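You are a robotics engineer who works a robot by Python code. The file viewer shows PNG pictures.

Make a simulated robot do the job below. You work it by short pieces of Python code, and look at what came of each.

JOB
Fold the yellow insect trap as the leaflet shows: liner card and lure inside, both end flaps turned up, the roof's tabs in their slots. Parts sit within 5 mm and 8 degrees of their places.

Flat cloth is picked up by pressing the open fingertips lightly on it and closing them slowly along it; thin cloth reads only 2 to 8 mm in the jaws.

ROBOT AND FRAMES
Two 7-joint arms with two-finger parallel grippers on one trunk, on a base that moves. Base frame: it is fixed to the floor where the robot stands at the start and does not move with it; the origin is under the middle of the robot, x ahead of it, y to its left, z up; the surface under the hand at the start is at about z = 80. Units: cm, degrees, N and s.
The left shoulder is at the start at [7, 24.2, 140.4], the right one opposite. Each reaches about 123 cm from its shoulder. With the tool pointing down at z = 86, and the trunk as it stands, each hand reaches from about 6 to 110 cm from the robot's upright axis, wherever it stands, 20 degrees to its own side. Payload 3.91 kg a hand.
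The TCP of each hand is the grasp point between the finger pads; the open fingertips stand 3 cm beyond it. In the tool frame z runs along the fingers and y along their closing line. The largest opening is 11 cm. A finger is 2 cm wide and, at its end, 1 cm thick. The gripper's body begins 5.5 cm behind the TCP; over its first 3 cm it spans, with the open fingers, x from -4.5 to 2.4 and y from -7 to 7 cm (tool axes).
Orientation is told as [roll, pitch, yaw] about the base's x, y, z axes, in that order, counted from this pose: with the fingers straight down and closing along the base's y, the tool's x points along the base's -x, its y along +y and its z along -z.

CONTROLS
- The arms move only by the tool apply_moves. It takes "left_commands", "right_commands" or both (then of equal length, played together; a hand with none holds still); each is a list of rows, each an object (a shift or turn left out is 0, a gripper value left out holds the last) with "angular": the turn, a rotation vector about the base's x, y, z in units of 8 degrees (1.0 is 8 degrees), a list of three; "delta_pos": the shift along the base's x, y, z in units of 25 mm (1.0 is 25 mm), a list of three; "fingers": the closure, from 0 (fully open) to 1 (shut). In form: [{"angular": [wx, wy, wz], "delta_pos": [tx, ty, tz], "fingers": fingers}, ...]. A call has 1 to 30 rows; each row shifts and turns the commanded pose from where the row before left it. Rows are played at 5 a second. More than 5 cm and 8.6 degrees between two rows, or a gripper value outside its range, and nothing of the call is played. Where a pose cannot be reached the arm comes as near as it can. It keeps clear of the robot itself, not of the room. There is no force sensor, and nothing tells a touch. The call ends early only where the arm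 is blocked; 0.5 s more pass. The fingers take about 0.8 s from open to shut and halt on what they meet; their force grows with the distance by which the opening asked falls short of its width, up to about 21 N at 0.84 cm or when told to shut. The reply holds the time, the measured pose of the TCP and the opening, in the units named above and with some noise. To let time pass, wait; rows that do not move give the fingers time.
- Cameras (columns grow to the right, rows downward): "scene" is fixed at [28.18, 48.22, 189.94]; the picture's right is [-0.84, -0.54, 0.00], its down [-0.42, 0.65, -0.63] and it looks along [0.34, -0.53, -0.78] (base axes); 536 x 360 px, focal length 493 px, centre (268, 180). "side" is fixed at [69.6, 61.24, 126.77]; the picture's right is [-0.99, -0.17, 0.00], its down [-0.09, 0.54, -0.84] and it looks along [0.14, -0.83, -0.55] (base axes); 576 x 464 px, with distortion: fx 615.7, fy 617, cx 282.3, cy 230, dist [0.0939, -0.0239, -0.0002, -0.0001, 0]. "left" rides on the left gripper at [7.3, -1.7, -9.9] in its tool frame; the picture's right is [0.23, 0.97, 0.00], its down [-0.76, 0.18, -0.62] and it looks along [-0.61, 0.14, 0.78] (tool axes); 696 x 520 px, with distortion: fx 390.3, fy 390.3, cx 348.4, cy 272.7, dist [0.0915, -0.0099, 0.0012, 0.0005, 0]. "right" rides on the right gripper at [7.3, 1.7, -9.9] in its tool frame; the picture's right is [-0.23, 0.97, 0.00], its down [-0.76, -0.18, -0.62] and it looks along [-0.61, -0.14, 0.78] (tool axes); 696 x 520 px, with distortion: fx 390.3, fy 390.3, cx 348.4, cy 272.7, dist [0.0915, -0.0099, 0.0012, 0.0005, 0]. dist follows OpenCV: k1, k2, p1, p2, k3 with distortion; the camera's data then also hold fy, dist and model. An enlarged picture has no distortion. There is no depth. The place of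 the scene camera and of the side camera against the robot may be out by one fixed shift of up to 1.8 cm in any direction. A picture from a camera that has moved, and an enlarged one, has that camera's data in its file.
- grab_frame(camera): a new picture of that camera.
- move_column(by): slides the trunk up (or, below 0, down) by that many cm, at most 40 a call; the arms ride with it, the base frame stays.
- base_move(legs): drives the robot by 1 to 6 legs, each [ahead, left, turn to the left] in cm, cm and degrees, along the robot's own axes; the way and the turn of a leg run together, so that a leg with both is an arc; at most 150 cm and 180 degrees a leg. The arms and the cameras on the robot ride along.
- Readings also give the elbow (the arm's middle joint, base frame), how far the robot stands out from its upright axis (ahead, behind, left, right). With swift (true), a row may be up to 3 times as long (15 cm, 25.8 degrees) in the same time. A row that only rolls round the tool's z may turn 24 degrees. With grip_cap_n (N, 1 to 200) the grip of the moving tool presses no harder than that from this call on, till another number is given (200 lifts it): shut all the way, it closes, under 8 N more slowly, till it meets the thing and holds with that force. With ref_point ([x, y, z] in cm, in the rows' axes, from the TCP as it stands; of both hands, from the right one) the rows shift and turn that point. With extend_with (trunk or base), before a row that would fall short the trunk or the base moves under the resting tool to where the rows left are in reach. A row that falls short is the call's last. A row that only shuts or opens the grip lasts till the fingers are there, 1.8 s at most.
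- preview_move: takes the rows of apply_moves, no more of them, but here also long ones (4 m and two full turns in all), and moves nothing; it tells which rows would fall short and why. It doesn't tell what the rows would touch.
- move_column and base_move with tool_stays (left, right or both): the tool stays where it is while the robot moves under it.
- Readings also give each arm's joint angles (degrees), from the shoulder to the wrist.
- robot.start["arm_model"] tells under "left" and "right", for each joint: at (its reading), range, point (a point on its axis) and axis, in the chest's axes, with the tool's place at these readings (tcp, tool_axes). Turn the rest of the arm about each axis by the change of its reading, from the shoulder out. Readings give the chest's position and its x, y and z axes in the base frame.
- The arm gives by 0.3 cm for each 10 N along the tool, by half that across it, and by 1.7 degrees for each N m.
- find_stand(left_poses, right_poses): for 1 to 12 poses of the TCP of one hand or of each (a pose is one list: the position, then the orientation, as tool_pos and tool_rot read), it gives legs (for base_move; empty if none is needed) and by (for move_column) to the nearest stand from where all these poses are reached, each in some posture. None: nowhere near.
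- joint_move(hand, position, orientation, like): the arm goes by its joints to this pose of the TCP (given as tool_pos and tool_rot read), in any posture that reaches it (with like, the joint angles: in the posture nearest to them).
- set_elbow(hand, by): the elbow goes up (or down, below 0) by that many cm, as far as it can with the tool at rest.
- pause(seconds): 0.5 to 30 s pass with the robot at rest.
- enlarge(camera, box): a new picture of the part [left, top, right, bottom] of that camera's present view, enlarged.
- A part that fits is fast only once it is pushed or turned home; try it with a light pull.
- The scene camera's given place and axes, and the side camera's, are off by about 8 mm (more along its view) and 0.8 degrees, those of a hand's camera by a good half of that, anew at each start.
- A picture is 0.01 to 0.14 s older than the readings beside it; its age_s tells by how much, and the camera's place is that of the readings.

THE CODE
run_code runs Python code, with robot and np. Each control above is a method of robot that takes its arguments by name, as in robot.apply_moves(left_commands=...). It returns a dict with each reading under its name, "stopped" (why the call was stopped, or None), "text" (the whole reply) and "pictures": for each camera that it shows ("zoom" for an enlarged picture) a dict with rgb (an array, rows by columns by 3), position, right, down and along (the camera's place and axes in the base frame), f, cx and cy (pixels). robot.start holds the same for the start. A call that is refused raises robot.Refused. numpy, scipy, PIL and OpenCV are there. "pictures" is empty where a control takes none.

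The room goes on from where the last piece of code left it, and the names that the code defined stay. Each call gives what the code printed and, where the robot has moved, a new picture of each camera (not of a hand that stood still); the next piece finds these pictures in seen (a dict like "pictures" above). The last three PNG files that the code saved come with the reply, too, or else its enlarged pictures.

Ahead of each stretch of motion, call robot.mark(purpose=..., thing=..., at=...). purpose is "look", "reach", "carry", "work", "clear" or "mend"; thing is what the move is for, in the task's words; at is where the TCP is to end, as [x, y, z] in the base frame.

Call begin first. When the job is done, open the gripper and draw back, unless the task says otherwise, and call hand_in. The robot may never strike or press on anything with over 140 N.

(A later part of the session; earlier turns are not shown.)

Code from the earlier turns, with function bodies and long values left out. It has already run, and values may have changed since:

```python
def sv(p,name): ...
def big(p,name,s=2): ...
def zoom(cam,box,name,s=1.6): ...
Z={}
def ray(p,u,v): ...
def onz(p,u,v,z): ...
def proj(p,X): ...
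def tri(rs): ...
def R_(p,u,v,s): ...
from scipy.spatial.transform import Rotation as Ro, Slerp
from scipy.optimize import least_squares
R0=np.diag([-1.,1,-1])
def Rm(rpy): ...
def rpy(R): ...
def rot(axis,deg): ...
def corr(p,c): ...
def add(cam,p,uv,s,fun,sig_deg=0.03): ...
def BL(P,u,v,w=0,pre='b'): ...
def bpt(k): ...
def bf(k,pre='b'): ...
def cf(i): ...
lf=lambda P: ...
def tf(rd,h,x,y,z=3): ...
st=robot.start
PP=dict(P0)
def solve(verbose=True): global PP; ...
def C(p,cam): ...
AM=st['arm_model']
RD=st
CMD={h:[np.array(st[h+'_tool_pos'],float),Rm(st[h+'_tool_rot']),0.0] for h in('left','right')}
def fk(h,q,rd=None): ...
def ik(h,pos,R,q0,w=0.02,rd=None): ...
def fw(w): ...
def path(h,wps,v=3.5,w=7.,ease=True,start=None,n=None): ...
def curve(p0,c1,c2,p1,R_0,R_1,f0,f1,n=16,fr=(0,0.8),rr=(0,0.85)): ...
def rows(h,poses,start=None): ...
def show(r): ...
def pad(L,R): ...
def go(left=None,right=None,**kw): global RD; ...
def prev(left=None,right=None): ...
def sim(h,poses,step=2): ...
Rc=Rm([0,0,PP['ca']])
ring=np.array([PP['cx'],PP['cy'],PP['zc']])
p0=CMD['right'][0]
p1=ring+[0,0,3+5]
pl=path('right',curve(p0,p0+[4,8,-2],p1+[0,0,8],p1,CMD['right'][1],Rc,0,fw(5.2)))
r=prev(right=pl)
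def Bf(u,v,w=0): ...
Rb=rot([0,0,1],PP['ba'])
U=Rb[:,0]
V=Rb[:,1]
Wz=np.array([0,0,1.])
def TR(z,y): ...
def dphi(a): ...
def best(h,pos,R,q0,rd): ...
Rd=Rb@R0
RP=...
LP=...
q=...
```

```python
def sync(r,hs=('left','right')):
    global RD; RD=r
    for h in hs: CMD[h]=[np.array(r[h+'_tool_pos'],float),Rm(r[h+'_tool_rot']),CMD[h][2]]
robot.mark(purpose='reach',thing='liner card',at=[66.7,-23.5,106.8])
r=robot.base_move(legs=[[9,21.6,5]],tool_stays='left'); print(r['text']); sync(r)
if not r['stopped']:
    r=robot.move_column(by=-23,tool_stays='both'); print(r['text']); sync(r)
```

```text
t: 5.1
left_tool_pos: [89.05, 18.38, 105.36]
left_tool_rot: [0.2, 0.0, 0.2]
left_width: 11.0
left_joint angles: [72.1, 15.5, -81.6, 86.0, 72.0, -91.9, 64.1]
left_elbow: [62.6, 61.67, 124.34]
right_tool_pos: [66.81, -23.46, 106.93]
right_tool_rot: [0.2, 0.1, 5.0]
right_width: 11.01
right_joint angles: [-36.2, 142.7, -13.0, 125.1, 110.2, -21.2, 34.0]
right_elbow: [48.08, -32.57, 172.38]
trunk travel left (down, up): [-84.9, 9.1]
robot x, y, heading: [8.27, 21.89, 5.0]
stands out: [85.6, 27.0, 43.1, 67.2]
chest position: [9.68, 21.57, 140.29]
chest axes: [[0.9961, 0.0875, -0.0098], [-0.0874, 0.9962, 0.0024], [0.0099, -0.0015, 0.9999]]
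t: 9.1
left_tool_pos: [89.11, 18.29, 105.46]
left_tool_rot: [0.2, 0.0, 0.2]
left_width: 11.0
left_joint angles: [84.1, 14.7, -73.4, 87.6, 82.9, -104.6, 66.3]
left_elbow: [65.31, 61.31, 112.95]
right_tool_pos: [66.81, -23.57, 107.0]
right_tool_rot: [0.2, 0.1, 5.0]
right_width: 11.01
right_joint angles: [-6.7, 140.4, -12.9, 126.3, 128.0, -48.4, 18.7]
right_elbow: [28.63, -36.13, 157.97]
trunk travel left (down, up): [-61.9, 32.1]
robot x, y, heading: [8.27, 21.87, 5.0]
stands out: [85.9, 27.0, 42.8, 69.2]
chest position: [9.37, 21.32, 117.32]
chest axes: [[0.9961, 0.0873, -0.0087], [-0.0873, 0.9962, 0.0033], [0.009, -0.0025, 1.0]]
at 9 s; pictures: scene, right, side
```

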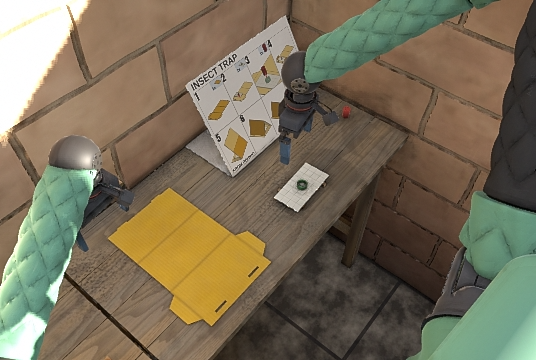

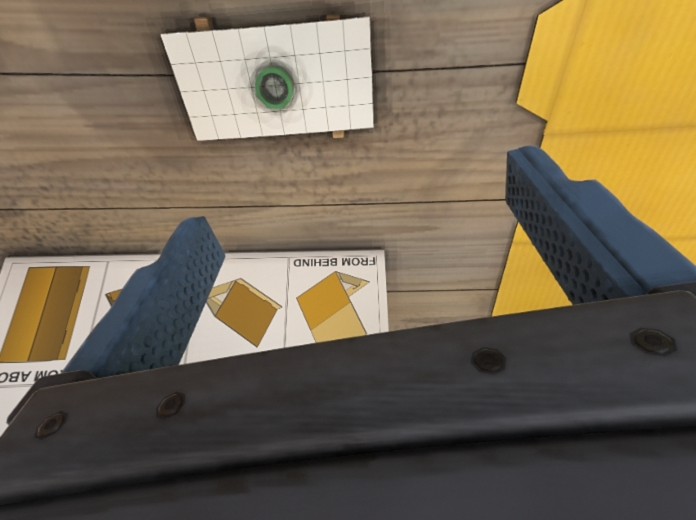

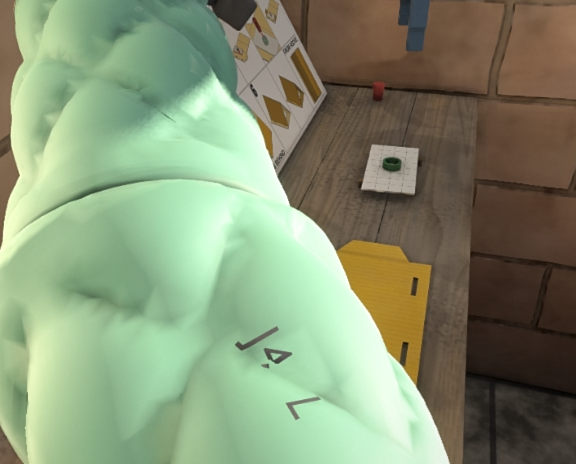

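```python
Z['r2_card']=zoom('right',[150,5,390,155],'a.png',1.8)
Z['r2_bl']=zoom('right',[480,0,696,200],'b.png',1.8)
Z['d2_f']=zoom('side',[375,0,455,64],'c.png',1.5)
RD2=RD
```

```text
at 9 s; pictures: a.png, b.png, c.png
```

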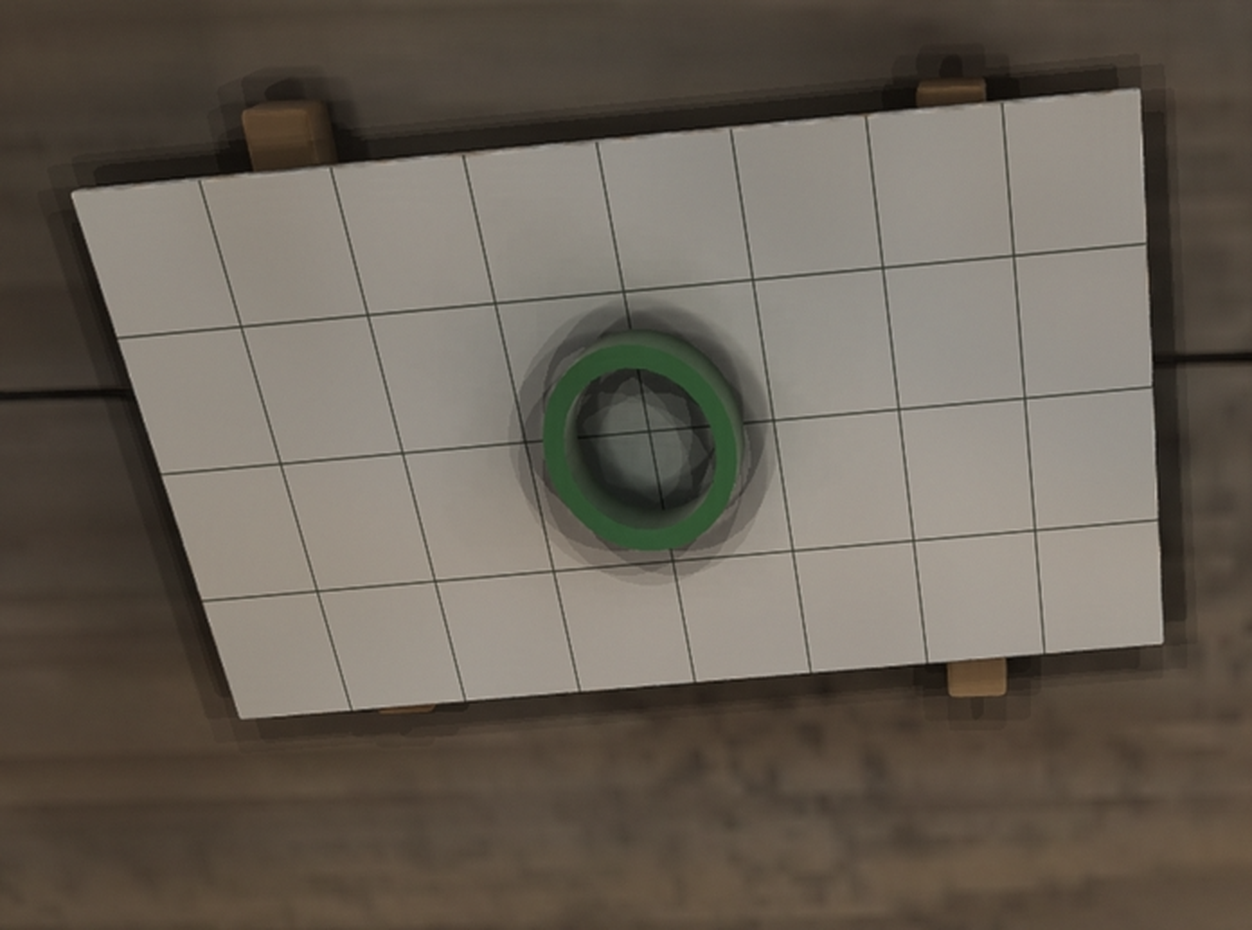

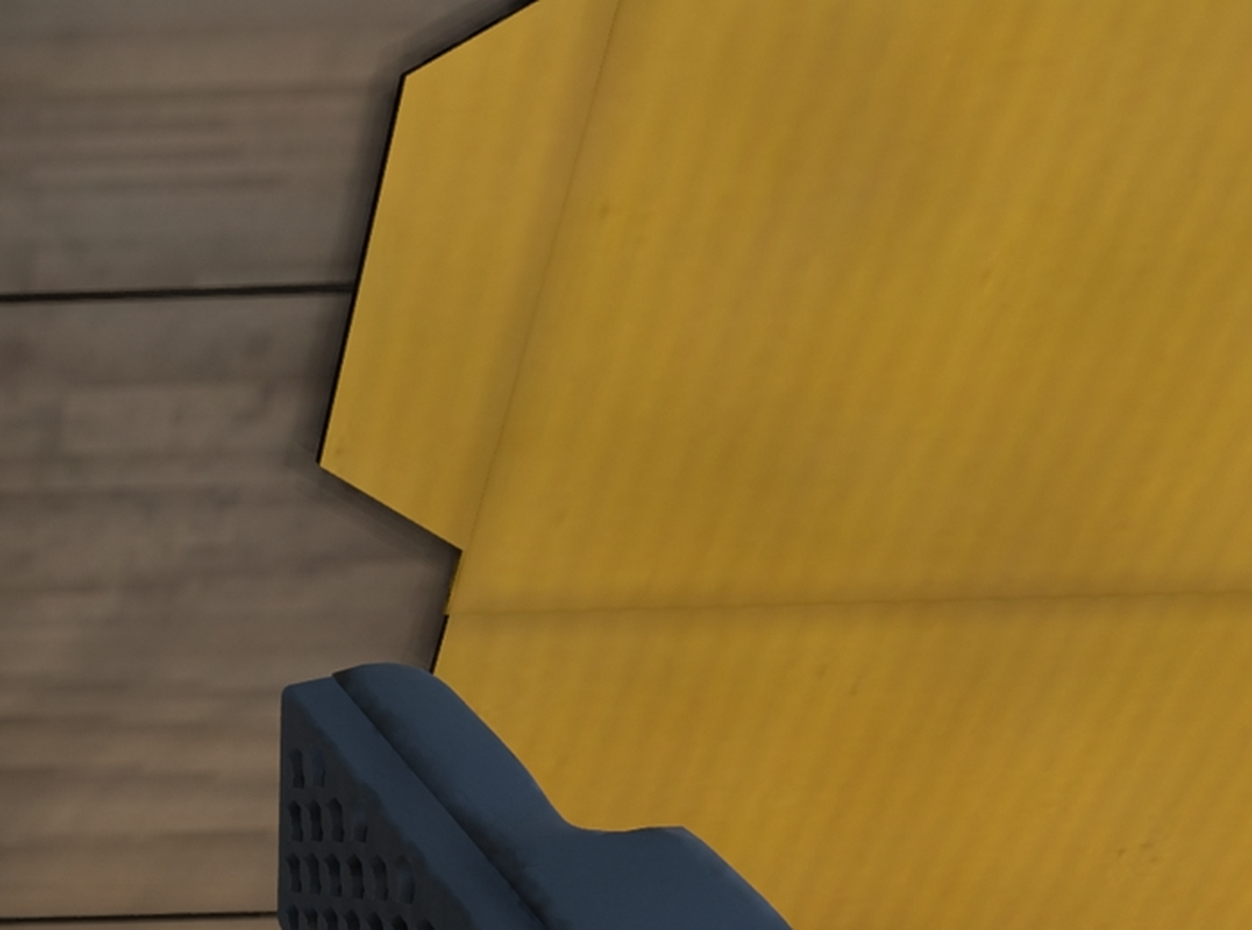

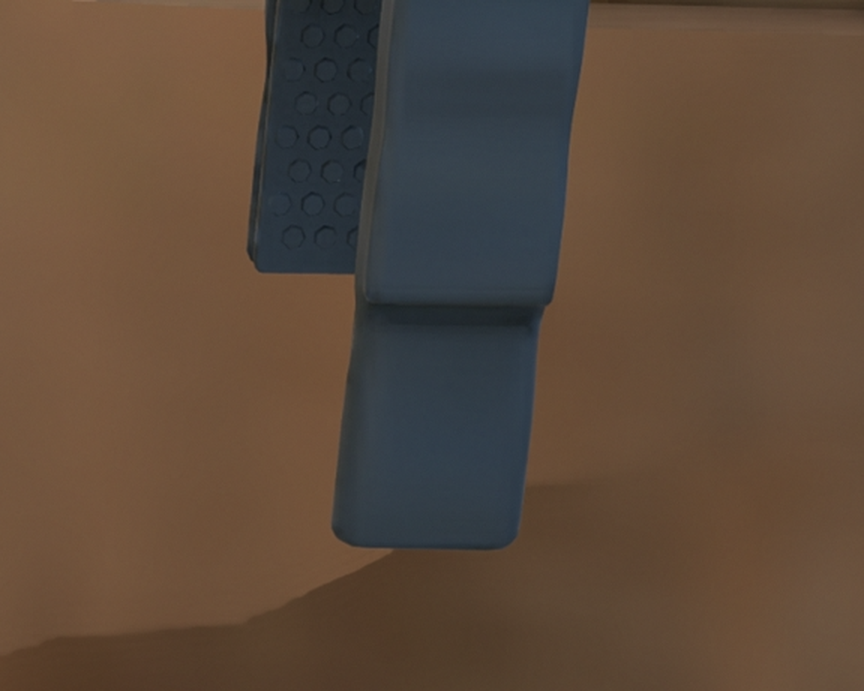

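```python
for i,uv in {0:(1163,643),1:(1140,90),2:(72,193),3:(240,719)}.items(): add('right',Z['r2_card'],uv,1.8,cf(i),0.08)
for k,uv in dict(fRtip_n=(406,76),fRtip_f=(321,463),fRroot_f=(463,550),h1R=(448,613)).items(): add('right',Z['r2_bl'],uv,1.8,bf(k),0.08)
add('side',Z['d2_f'],(256,272),1.5,tf(RD2,'right',-1,-5.5),0.06)
solve()
ring=np.array([PP['cx'],PP['cy'],PP['zc']]); Rc=Rm([0,0,PP['ca']])
p0=CMD['right'][0]; p1=ring+[0,0,3+2.5]
pl=path('right',curve(p0,p0+[0,-3,-6],p1+[0,0,8],p1,CMD['right'][1],Rc,0,fw(4.6)))
r=prev(right=pl); print(len(pl))
```

```text
{'zt': (80.12, 0.06), 'bx': (76.26, 0.06), 'by': (4.16, 0.05), 'ba': (-6.29, 0.07), 'zc': (81.33, 0.06), 'cx': (67.14, 0.05), 'cy': (-29.84, 0.06), 'ca': (-3.35, 0.09), 'Lf': (13.6, 0.06), 'L1': (12.03, 0.07), 'L2': (11.74, 0.04), 'W': (11.05, 0.02), 'W1': (11.01, 0.02), 'fh': (3.14, 0.02), 'fr0': (1.22, 0.05), 'fr1': (10.78, 0.05), 'ft0': (2.89, 0.05), 'ft1': (9.04, 0.05), 's0': (11.6, 0.05), 's1': (12.21, 0.05), 'sv0': (4.16, 0.02), 'sv1': (7.83, 0.02), 'tl': (0.36, 0.02), 'tv0': (4.28, 0.02), 'tv1': (4.49, 0.02), 'tv2': (7.52, 0.02), 'tv3': (7.71, 0.02), 'cw': (3.98, 0.01), 'cl': (7.96, 0.02), 'lx': (70.54, 0.09), 'ly': (-63.5, 0.09), 'lz': (83.1, 0.09), 'pw': (0.97, 0.01)}
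{'scene': array([-0.68, -0.65, -0.35, -0.02,  0.22, -0.68]), 'side': array([-0.31, -0.66, -0.7 ,  0.04,  0.09,  0.35]), 'left': array([ 0.66, -0.23, -0.11, -0.11, -0.41,  0.15]), 'right': array([-0.04,  0.33,  0.02, -0.14, -0.22, -0.26])}
rms 0.7134003743891101
[(np.int64(0), 'scene', np.float64(3.2)), (np.int64(5), 'side', np.float64(3.1)), (np.int64(58), 'scene', np.float64(2.5)), (np.int64(11), 'side', np.float64(2.2)), (np.int64(1), 'side', np.float64(2.2)), (np.int64(10), 'scene', np.float64(2.2)), (np.int64(107), 'side', np.float64(1.9)), (np.int64(81), 'right', np.float64(1.8))]
every row is in reach
8
at 9 s; pictures: scene, side
```

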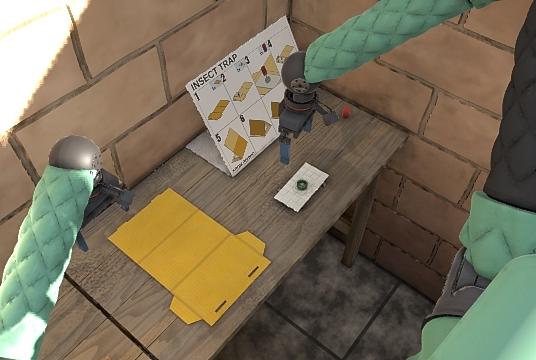

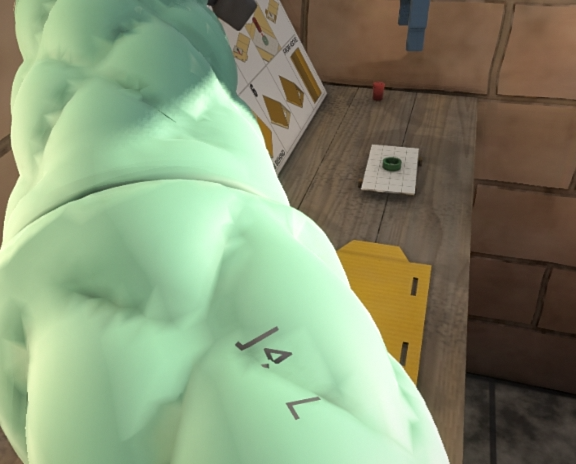

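```python
robot.mark(purpose='reach',thing='liner card',at=list(p1))
r=go(right=pl); RD3=r
Z['r3']=zoom('right',[130,30,630,330],'a.png',1.8)
Z['d3']=zoom('side',[345,115,440,205],'b.png',2)
```

```text
t 11.8 stopped None
left [89.08, 18.3, 105.41] [0.2, 0.0, 0.2] w 11.0 err [-0.03  0.01 -0.05] [0. 0. 0.] q [84.1, 14.7, -73.4, 87.7, 82.9, -104.6, 66.3] el [65.15, 61.38, 113.09]
right [67.09, -29.55, 86.89] [0.0, 0.0, -3.1] w 4.56 err [-0.05  0.29  0.06] [-0.   -0.    0.25] q [-25.3, 129.7, -15.1, 122.2, 106.2, -35.5, 36.2] el [38.42, -42.34, 146.51]
chest [9.41, 21.27, 117.29] [85.8, 27.0, 42.9, 76.5]
at 12 s; pictures: scene, right, side, a.png, b.png
```

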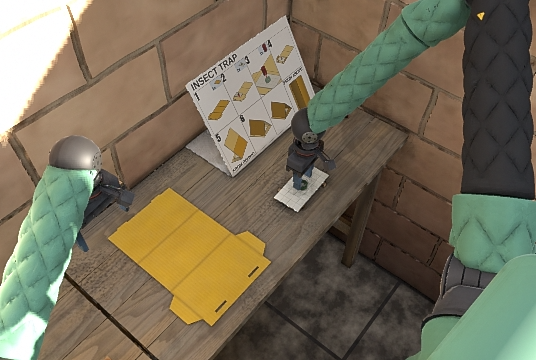

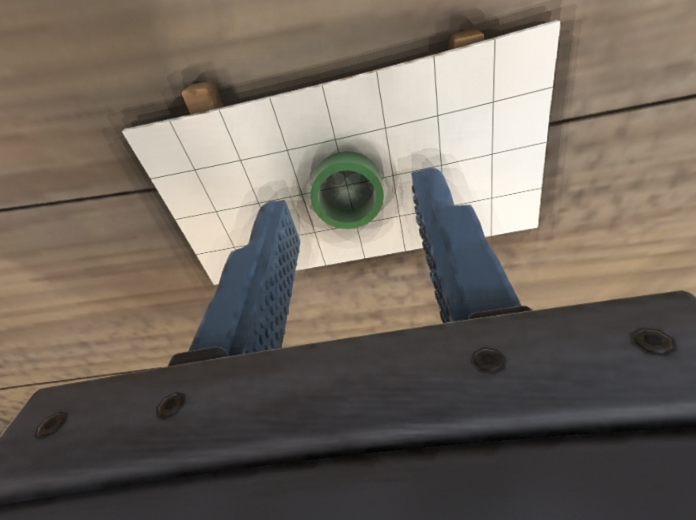

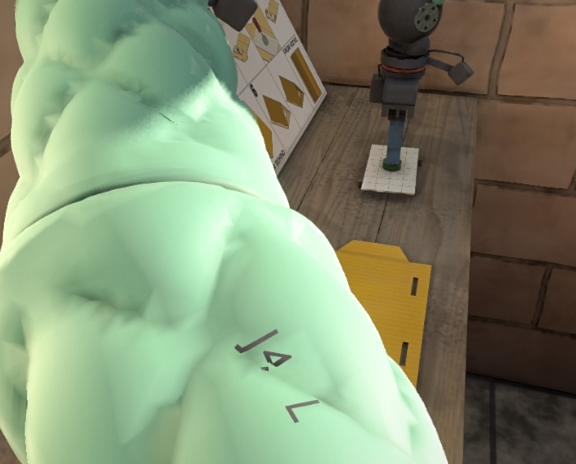

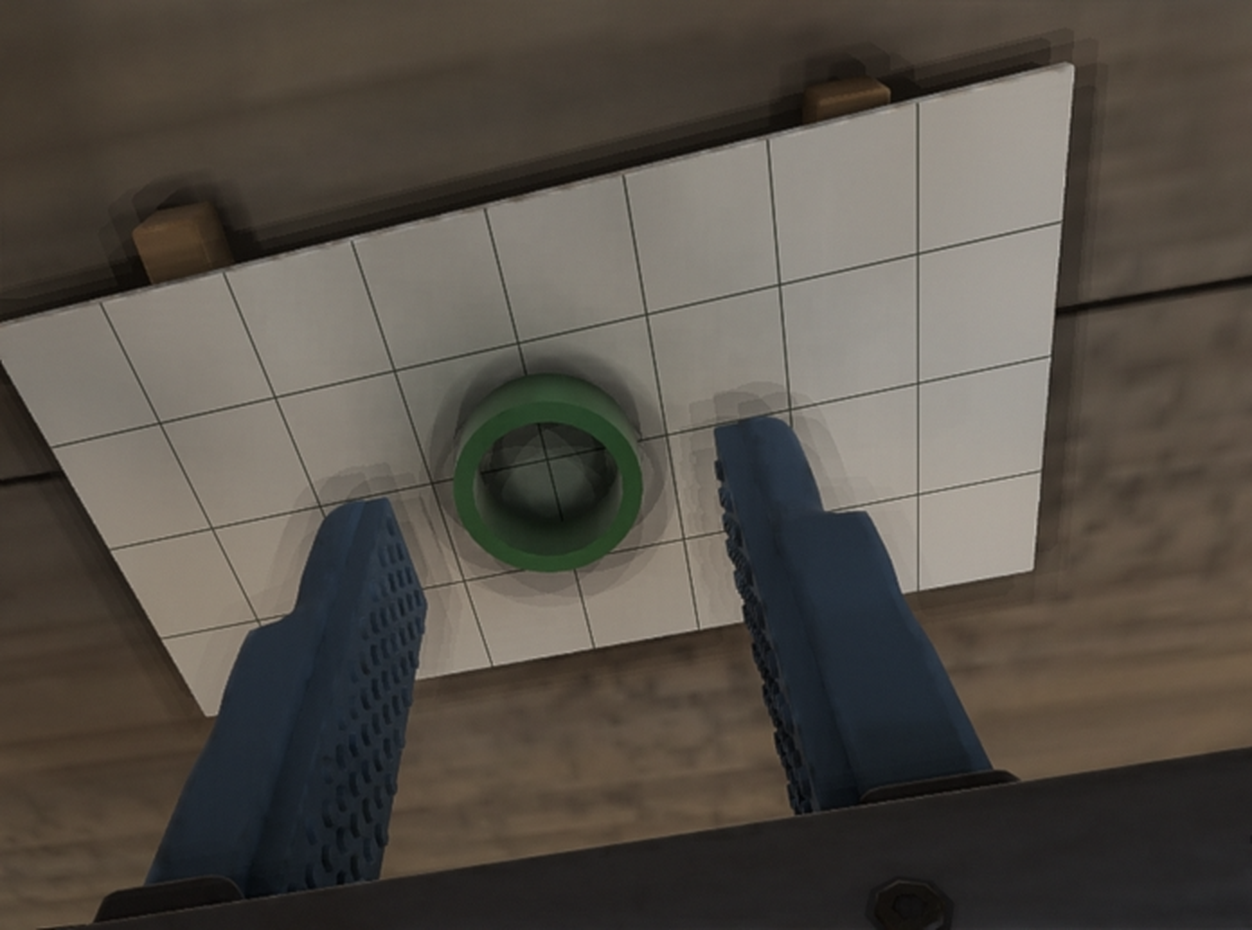

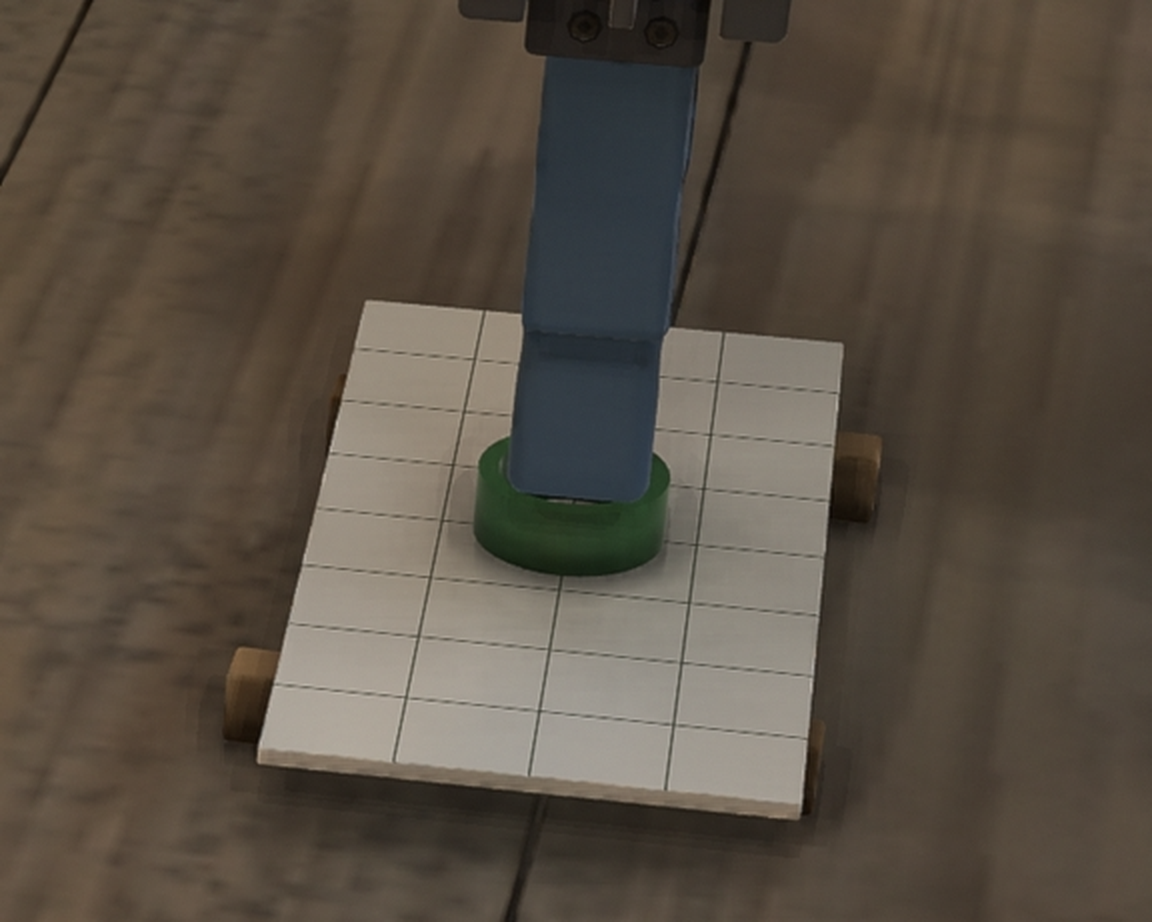

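```python
def gf(u,v,pre='c'): return lambda P: BL(P,u*P['cw']/4,v*P['cl']/8,pre=pre)
for (u,v),uv in {(-4,8):(1074,67),(4,8):(1033,569),(4,-8):(206,716),(0,0):(549,459),(-2,6):(918,253),(2,6):(918,494),(-2,-6):(160,421),(0,-6):(213,528),(-2,0):(520,342)}.items(): add('right',Z['r3'],uv,1.8,gf(u,v),0.1)
for uv,x,y in [((388,496),1,-2.28),((428,602),-1,-2.28),((714,426),1,2.28)]: add('right',Z['r3'],uv,1.8,tf(RD3,'right',x,y),0.2)
solve()
print(Z['r3']['position'],r['pictures']['right']['position'])
q=C(Z['r3'],'right')
for n,uv in dict(outL=(454,490),outR=(642,480),inL=(474,490),inR=(623,480),near=(545,402),far=(553,571)).items(): print(n,[onz(q,(uv[0]+.5)/1.8-.5,(uv[1]+.5)/1.8-.5,PP['zc']+h) for h in(1.0,1.2)])
```

```text
{'zt': (80.17, 0.05), 'bx': (76.31, 0.05), 'by': (4.17, 0.03), 'ba': (-6.25, 0.06), 'zc': (81.37, 0.04), 'cx': (67.24, 0.03), 'cy': (-29.8, 0.02), 'ca': (-3.34, 0.08), 'Lf': (13.58, 0.05), 'L1': (12.0, 0.07), 'L2': (11.73, 0.04), 'W': (11.03, 0.02), 'W1': (11.0, 0.02), 'fh': (3.14, 0.02), 'fr0': (1.22, 0.05), 'fr1': (10.77, 0.05), 'ft0': (2.89, 0.05), 'ft1': (9.04, 0.05), 's0': (11.59, 0.05), 's1': (12.2, 0.05), 'sv0': (4.15, 0.02), 'sv1': (7.81, 0.02), 'tl': (0.36, 0.02), 'tv0': (4.27, 0.02), 'tv1': (4.48, 0.02), 'tv2': (7.5, 0.02), 'tv3': (7.7, 0.02), 'cw': (3.97, 0.01), 'cl': (7.95, 0.01), 'lx': (70.67, 0.06), 'ly': (-63.49, 0.06), 'lz': (83.12, 0.08), 'pw': (0.97, 0.01)}
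{'scene': array([-0.75, -0.64, -0.19,  0.  ,  0.22, -0.72]), 'side': array([-0.3 , -0.66, -0.6 ,  0.05,  0.04,  0.32]), 'left': array([ 0.65, -0.24, -0.11, -0.16, -0.39,  0.11]), 'right': array([-0.08,  0.29,  0.  , -0.34, -0.08, -0.27])}
rms 0.7420875595210051
[(np.int64(5), 'side', np.float64(3.2)), (np.int64(0), 'scene', np.float64(3.1)), (np.int64(81), 'right', np.float64(2.7)), (np.int64(107), 'side', np.float64(2.6)), (np.int64(108), 'right', np.float64(2.4)), (np.int64(58), 'scene', np.float64(2.4)), (np.int64(11), 'side', np.float64(2.3)), (np.int64(76), 'right', np.float64(2.3))]
Traceback (most recent call last):
  File "code18", line 5, in <module>
    print(Z['r3']['position'],r['pictures']['right']['position'])
                              ~~~~~~~~~~~~~^^^^^^^^^
KeyError: 'right'
at 12 s; pictures: none, as the robot has not moved
```

```python
sync(RD3,['right'])
ring=np.array([PP['cx'],PP['cy'],PP['zc']]); Rc=Rm([0,0,PP['ca']])
g=ring+[0,0,3.2]
robot.mark(purpose='reach',thing='liner card',at=list(g))
pl=path('right',[(g,Rc,fw(4.0))],v=1.0)
pl+=[(g,Rc,fw(3.2)),(g,Rc,fw(2.0)),(g,Rc,fw(1.8))]
r=go(right=pl,grip_cap_n=15); RD4=r
Z['r4']=zoom('right',[60,30,660,380],'a.png',1.8)
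```

```text
t 14.5 stopped None
left [89.2, 18.27, 105.29] [0.2, 0.0, 0.2] w 11.0 err [ 0.09 -0.02 -0.17] [0. 0. 0.] q [84.0, 14.8, -73.4, 87.8, 82.9, -104.6, 66.4] el [65.23, 61.57, 112.74]
right [67.25, -29.77, 84.43] [-0.1, 0.2, -3.7] w 2.92 err [ 0.01  0.03 -0.14] [-0.09  0.21 -0.36] q [-28.8, 129.2, -14.1, 121.0, 104.9, -33.9, 37.6] el [40.22, -42.4, 145.11]
chest [9.41, 21.28, 117.35] [85.8, 27.0, 42.9, 76.7]
at 15 s; pictures: scene, right, side, a.png
```

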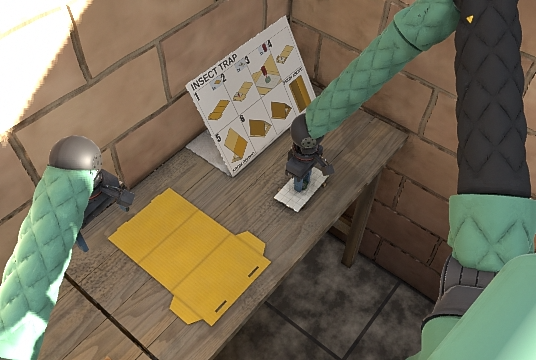

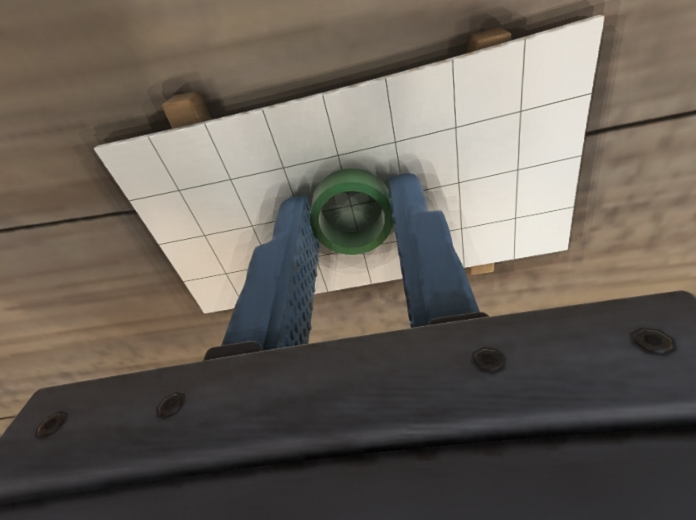

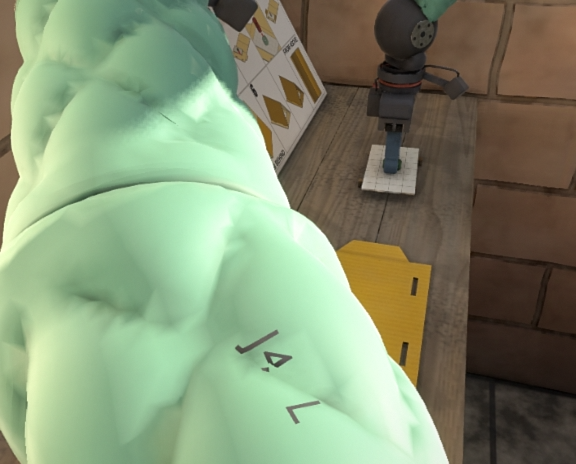

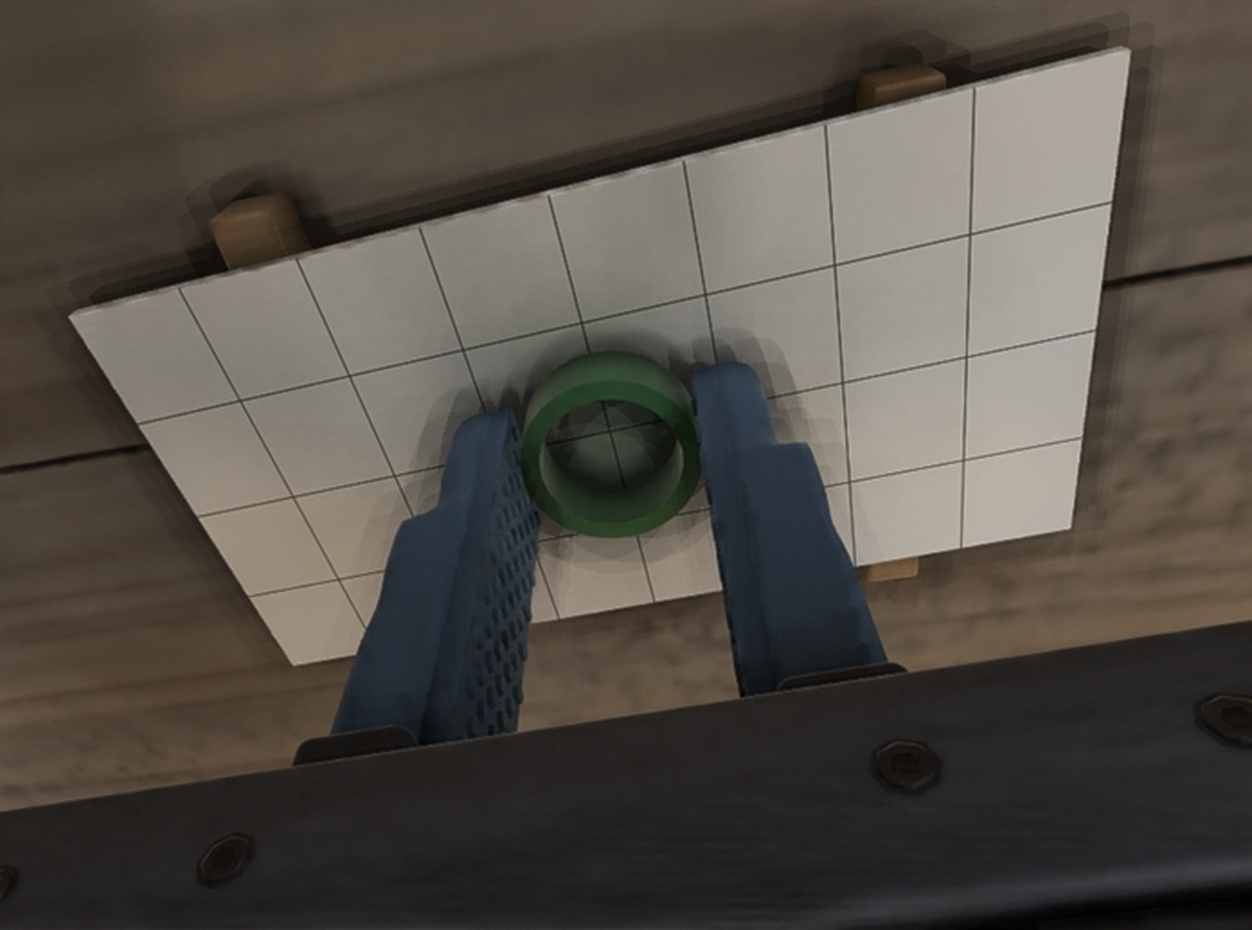

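```python
Rb=rot([0,0,1],PP['ba']); U=Rb[:,0];V=Rb[:,1]; Rd=Rb@R0
p0=CMD['right'][0]; p1=Bf(-6,0,3.3+1.3)
pl=path('right',curve(p0,p0+[0,0,9],p1+[0,-2,9],p1,CMD['right'][1],Rd,CMD['right'][2],CMD['right'][2],n=30,rr=(0.1,0.85)),v=3.2)
prev(right=pl); print(len(pl))
robot.mark(purpose='carry',thing='liner card',at=list(p1))
r=go(right=pl); RD5=r
Z['r5']=zoom('right',[0,0,696,400],'a.png',2)
Z['d5']=zoom('side',[300,215,450,385],'b.png',2)
Z['s5']=zoom('scene',[150,200,290,335],'c.png',2)
```

```text
every row is in reach
16
t 18.3 stopped None
left [89.2, 18.27, 105.29] [0.2, 0.0, 0.2] w 11.0 err [ 0.09 -0.02 -0.17] [0. 0. 0.] q [84.1, 14.7, -73.4, 87.9, 82.9, -104.7, 66.6] el [65.34, 61.44, 112.95]
right [70.17, 4.76, 84.83] [0.1, 0.1, -6.2] w 2.92 err [-0.18 -0.06  0.06] [0.11 0.09 0.05] q [-57.4, 141.6, 32.4, 126.2, 91.4, -47.1, 85.7] el [58.53, -30.6, 138.26]
chest [9.45, 21.46, 117.39] [85.8, 27.0, 42.9, 66.2]
at 18 s; pictures: scene, right, side, a.png, b.png, c.png
```

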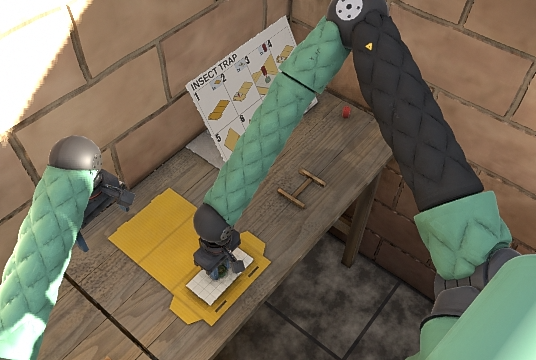

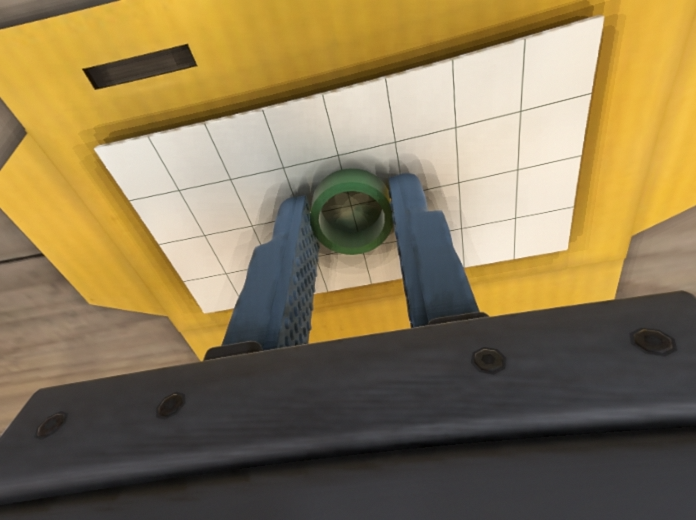

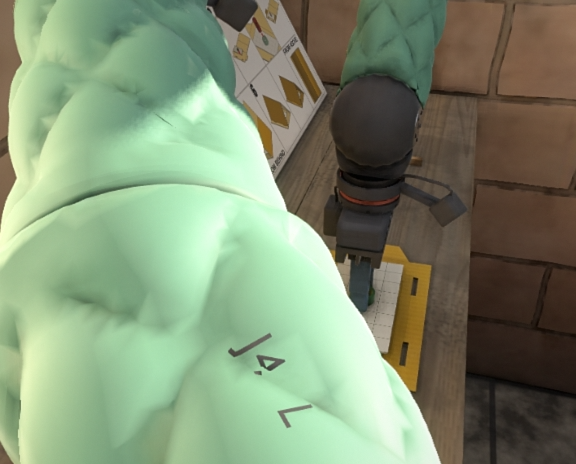

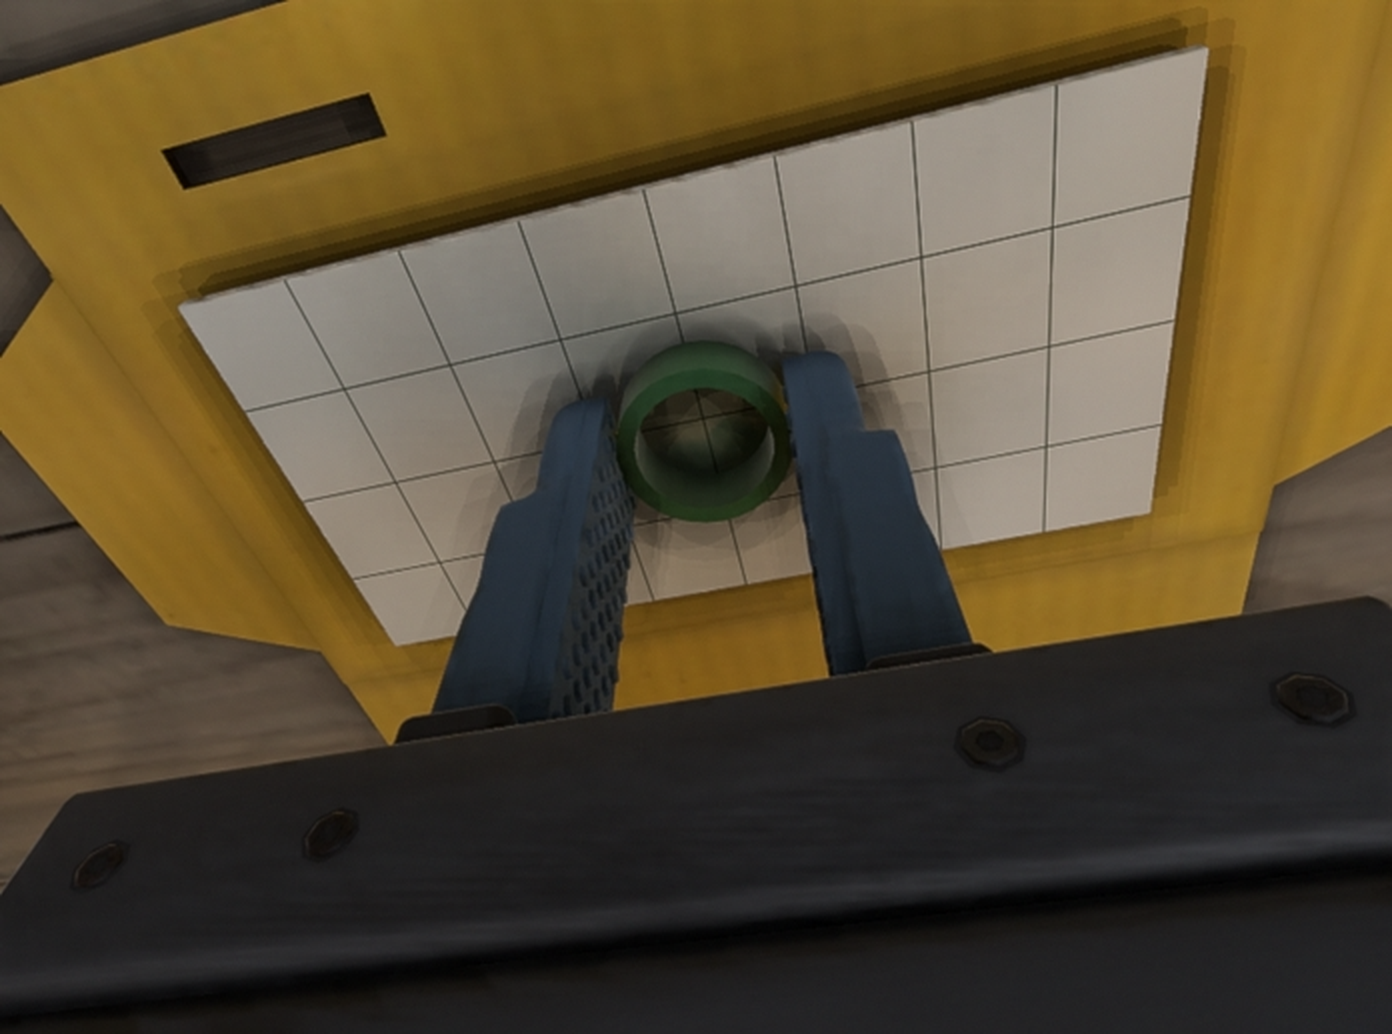

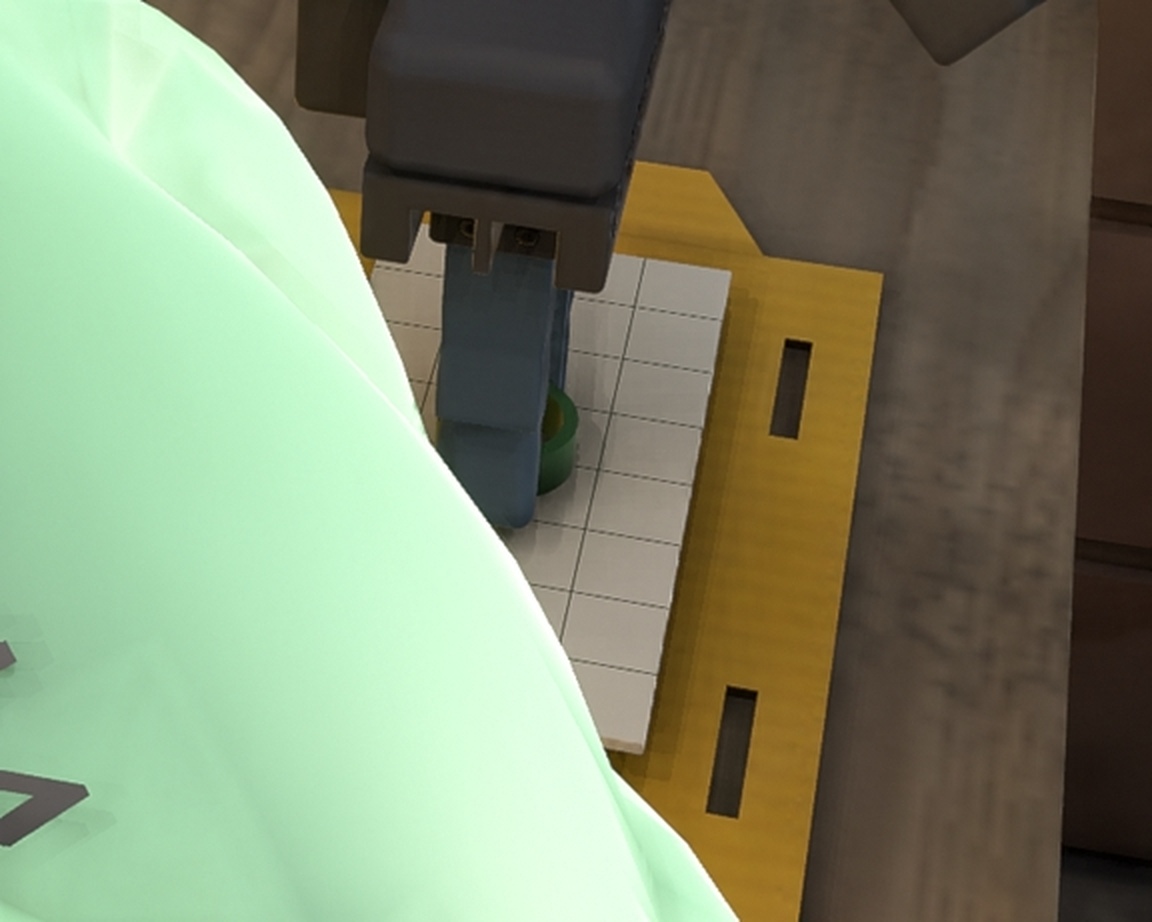

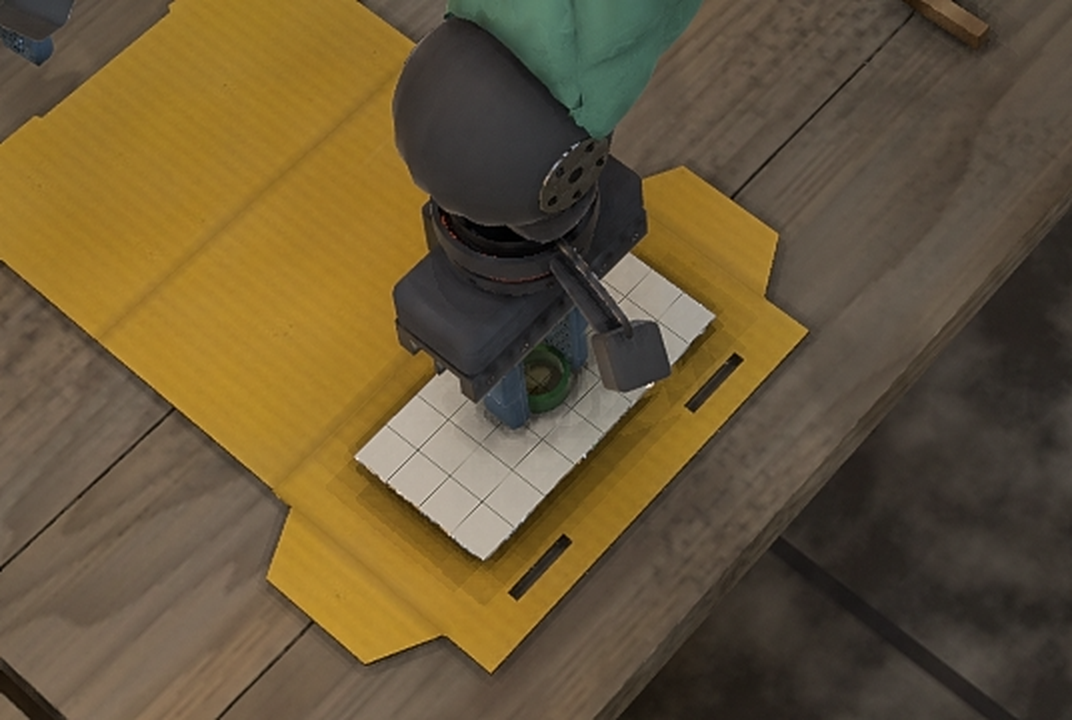

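```python
for k,uv in dict(sR_d=(161,150),sR_c=(183,190),sR_b=(387,135),sR_a=(370,92),fRroot_n=(53,279),fRtip_f=(166,625),fRroot_f=(320,651),fLroot_f=(1273,485),h1L=(1260,530)).items(): add('right',Z['r5'],uv,2,bf(k),0.12)
PP.update(kx=70.2,ky=4.8,kz=81.7,ka=-6.)
def kf(u,v):
    def f(P):
        a=np.radians(P['ka']);uu=u*P['cw']/4;vv=v*P['cl']/8
        return np.array([P['kx']+uu*np.cos(a)-vv*np.sin(a),P['ky']+uu*np.sin(a)+vv*np.cos(a),P['kz']])
    return f
for (u,v),uv in {(-4,8):(1208,49),(4,8):(1150,513),(4,-8):(395,646),(-4,-8):(180,307),(0,0):(704,418),(-2,6):(1053,227),(0,-6):(396,482)}.items(): add('right',Z['r5'],uv,2,kf(u,v),0.12)
for (u,v),uv in {(-4,8):(644,743),(-4,-8):(732,271)}.items(): add('side',Z['d5'],uv,2,kf(u,v),0.03)
for (u,v),uv in {(-4,8):(485,559),(4,8):(356,457),(-4,-8):(716,316)}.items(): add('scene',Z['s5'],uv,2,kf(u,v),0.03)
solve()
Rb=rot([0,0,1],PP['ba']); U=Rb[:,0];V=Rb[:,1]; Rd=Rb@R0
def toB(X): return Rb.T@(np.array(X)-Bf(0,0,0))
print('card in blank frame',toB([PP['kx'],PP['ky'],PP['kz']]),PP['ka']-PP['ba'],'target u',-(PP['fr0']+PP['fr1'])/2, 'tcp',toB(RD['right_tool_pos']))
```

```text
{'zt': (80.1, 0.05), 'bx': (76.39, 0.05), 'by': (4.28, 0.02), 'ba': (-6.4, 0.04), 'zc': (81.35, 0.05), 'cx': (67.22, 0.03), 'cy': (-29.82, 0.02), 'ca': (-3.42, 0.07), 'Lf': (13.6, 0.04), 'L1': (12.02, 0.06), 'L2': (11.78, 0.04), 'W': (11.06, 0.02), 'W1': (11.02, 0.02), 'fh': (3.17, 0.02), 'fr0': (1.22, 0.04), 'fr1': (10.78, 0.04), 'ft0': (2.89, 0.04), 'ft1': (9.05, 0.04), 's0': (11.6, 0.04), 's1': (12.22, 0.04), 'sv0': (4.15, 0.02), 'sv1': (7.84, 0.02), 'tl': (0.36, 0.02), 'tv0': (4.28, 0.02), 'tv1': (4.49, 0.02), 'tv2': (7.52, 0.02), 'tv3': (7.71, 0.02), 'cw': (3.98, 0.01), 'cl': (7.98, 0.01), 'lx': (70.59, 0.06), 'ly': (-63.51, 0.06), 'lz': (83.21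, 0.08), 'pw': (0.97, 0.01), 'kx': (70.17, 0.03), 'ky': (4.86, 0.02), 'kz': (81.56, 0.05), 'ka': (-6.08, 0.09)}
{'scene': array([-1.33, -0.51, -0.64,  0.05,  0.44, -0.68]), 'side': array([-0.54, -0.43, -0.82,  0.16,  0.16,  0.39]), 'left': array([ 0.63, -0.32, -0.14, -0.47, -0.3 ,  0.21]), 'right': array([-0.12,  0.31, -0.09, -0.34, -0.1 , -0.23])}
rms 0.8485463310758976
[(np.int64(96), 'side', np.float64(3.6)), (np.int64(5), 'side', np.float64(3.5)), (np.int64(76), 'right', np.float64(3.4)), (np.int64(97), 'side', np.float64(3.0)), (np.int64(0), 'scene', np.float64(2.9)), (np.int64(92), 'right', np.float64(2.7)), (np.int64(11), 'side', np.float64(2.6)), (np.int64(10), 'scene', np.float64(2.4))]
card in blank frame [-6.25 -0.12  1.47] 0.31766107538289834 target u -5.999337068032728 tcp [-6.24 -0.22  4.73]
at 18 s; pictures: none, as the robot has not moved
```

```python
f=CMD['right'][2]
pt=CMD['right'][0]+0.17*U+0.08*V+[0,0,-1.17]; Rt=rot(Wz,-0.3)@CMD['right'][1]
robot.mark(purpose='carry',thing='liner card',at=list(pt))
pl=path('right',[(pt+[0,0,0.5],Rt,f),(pt,Rt,f),(pt+[0,0,-0.4],Rt,f)],v=0.45)
r=go(right=pl); RD6=r
Z['r6']=zoom('right',[0,0,696,400],'a.png',2)
Z['d6']=zoom('side',[300,215,450,385],'b.png',2)
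```

```text
t 19.5 stopped None
left [88.88, 18.31, 105.33] [0.2, 0.0, 0.2] w 11.0 err [-0.23  0.02 -0.13] [0. 0. 0.] q [84.1, 14.6, -73.4, 87.8, 82.9, -104.7, 66.5] el [65.34, 61.44, 112.95]
right [70.44, 4.88, 83.71] [0.1, 0.3, -6.9] w 2.92 err [-0.09 -0.01  0.51] [ 0.13  0.29 -0.35] q [-58.7, 142.1, 32.2, 125.3, 90.7, -46.3, 86.4] el [59.05, -29.79, 137.42]
chest [9.42, 21.6, 117.36] [85.7, 27.0, 42.9, 65.7]
at 20 s; pictures: scene, right, side, a.png, b.png
```

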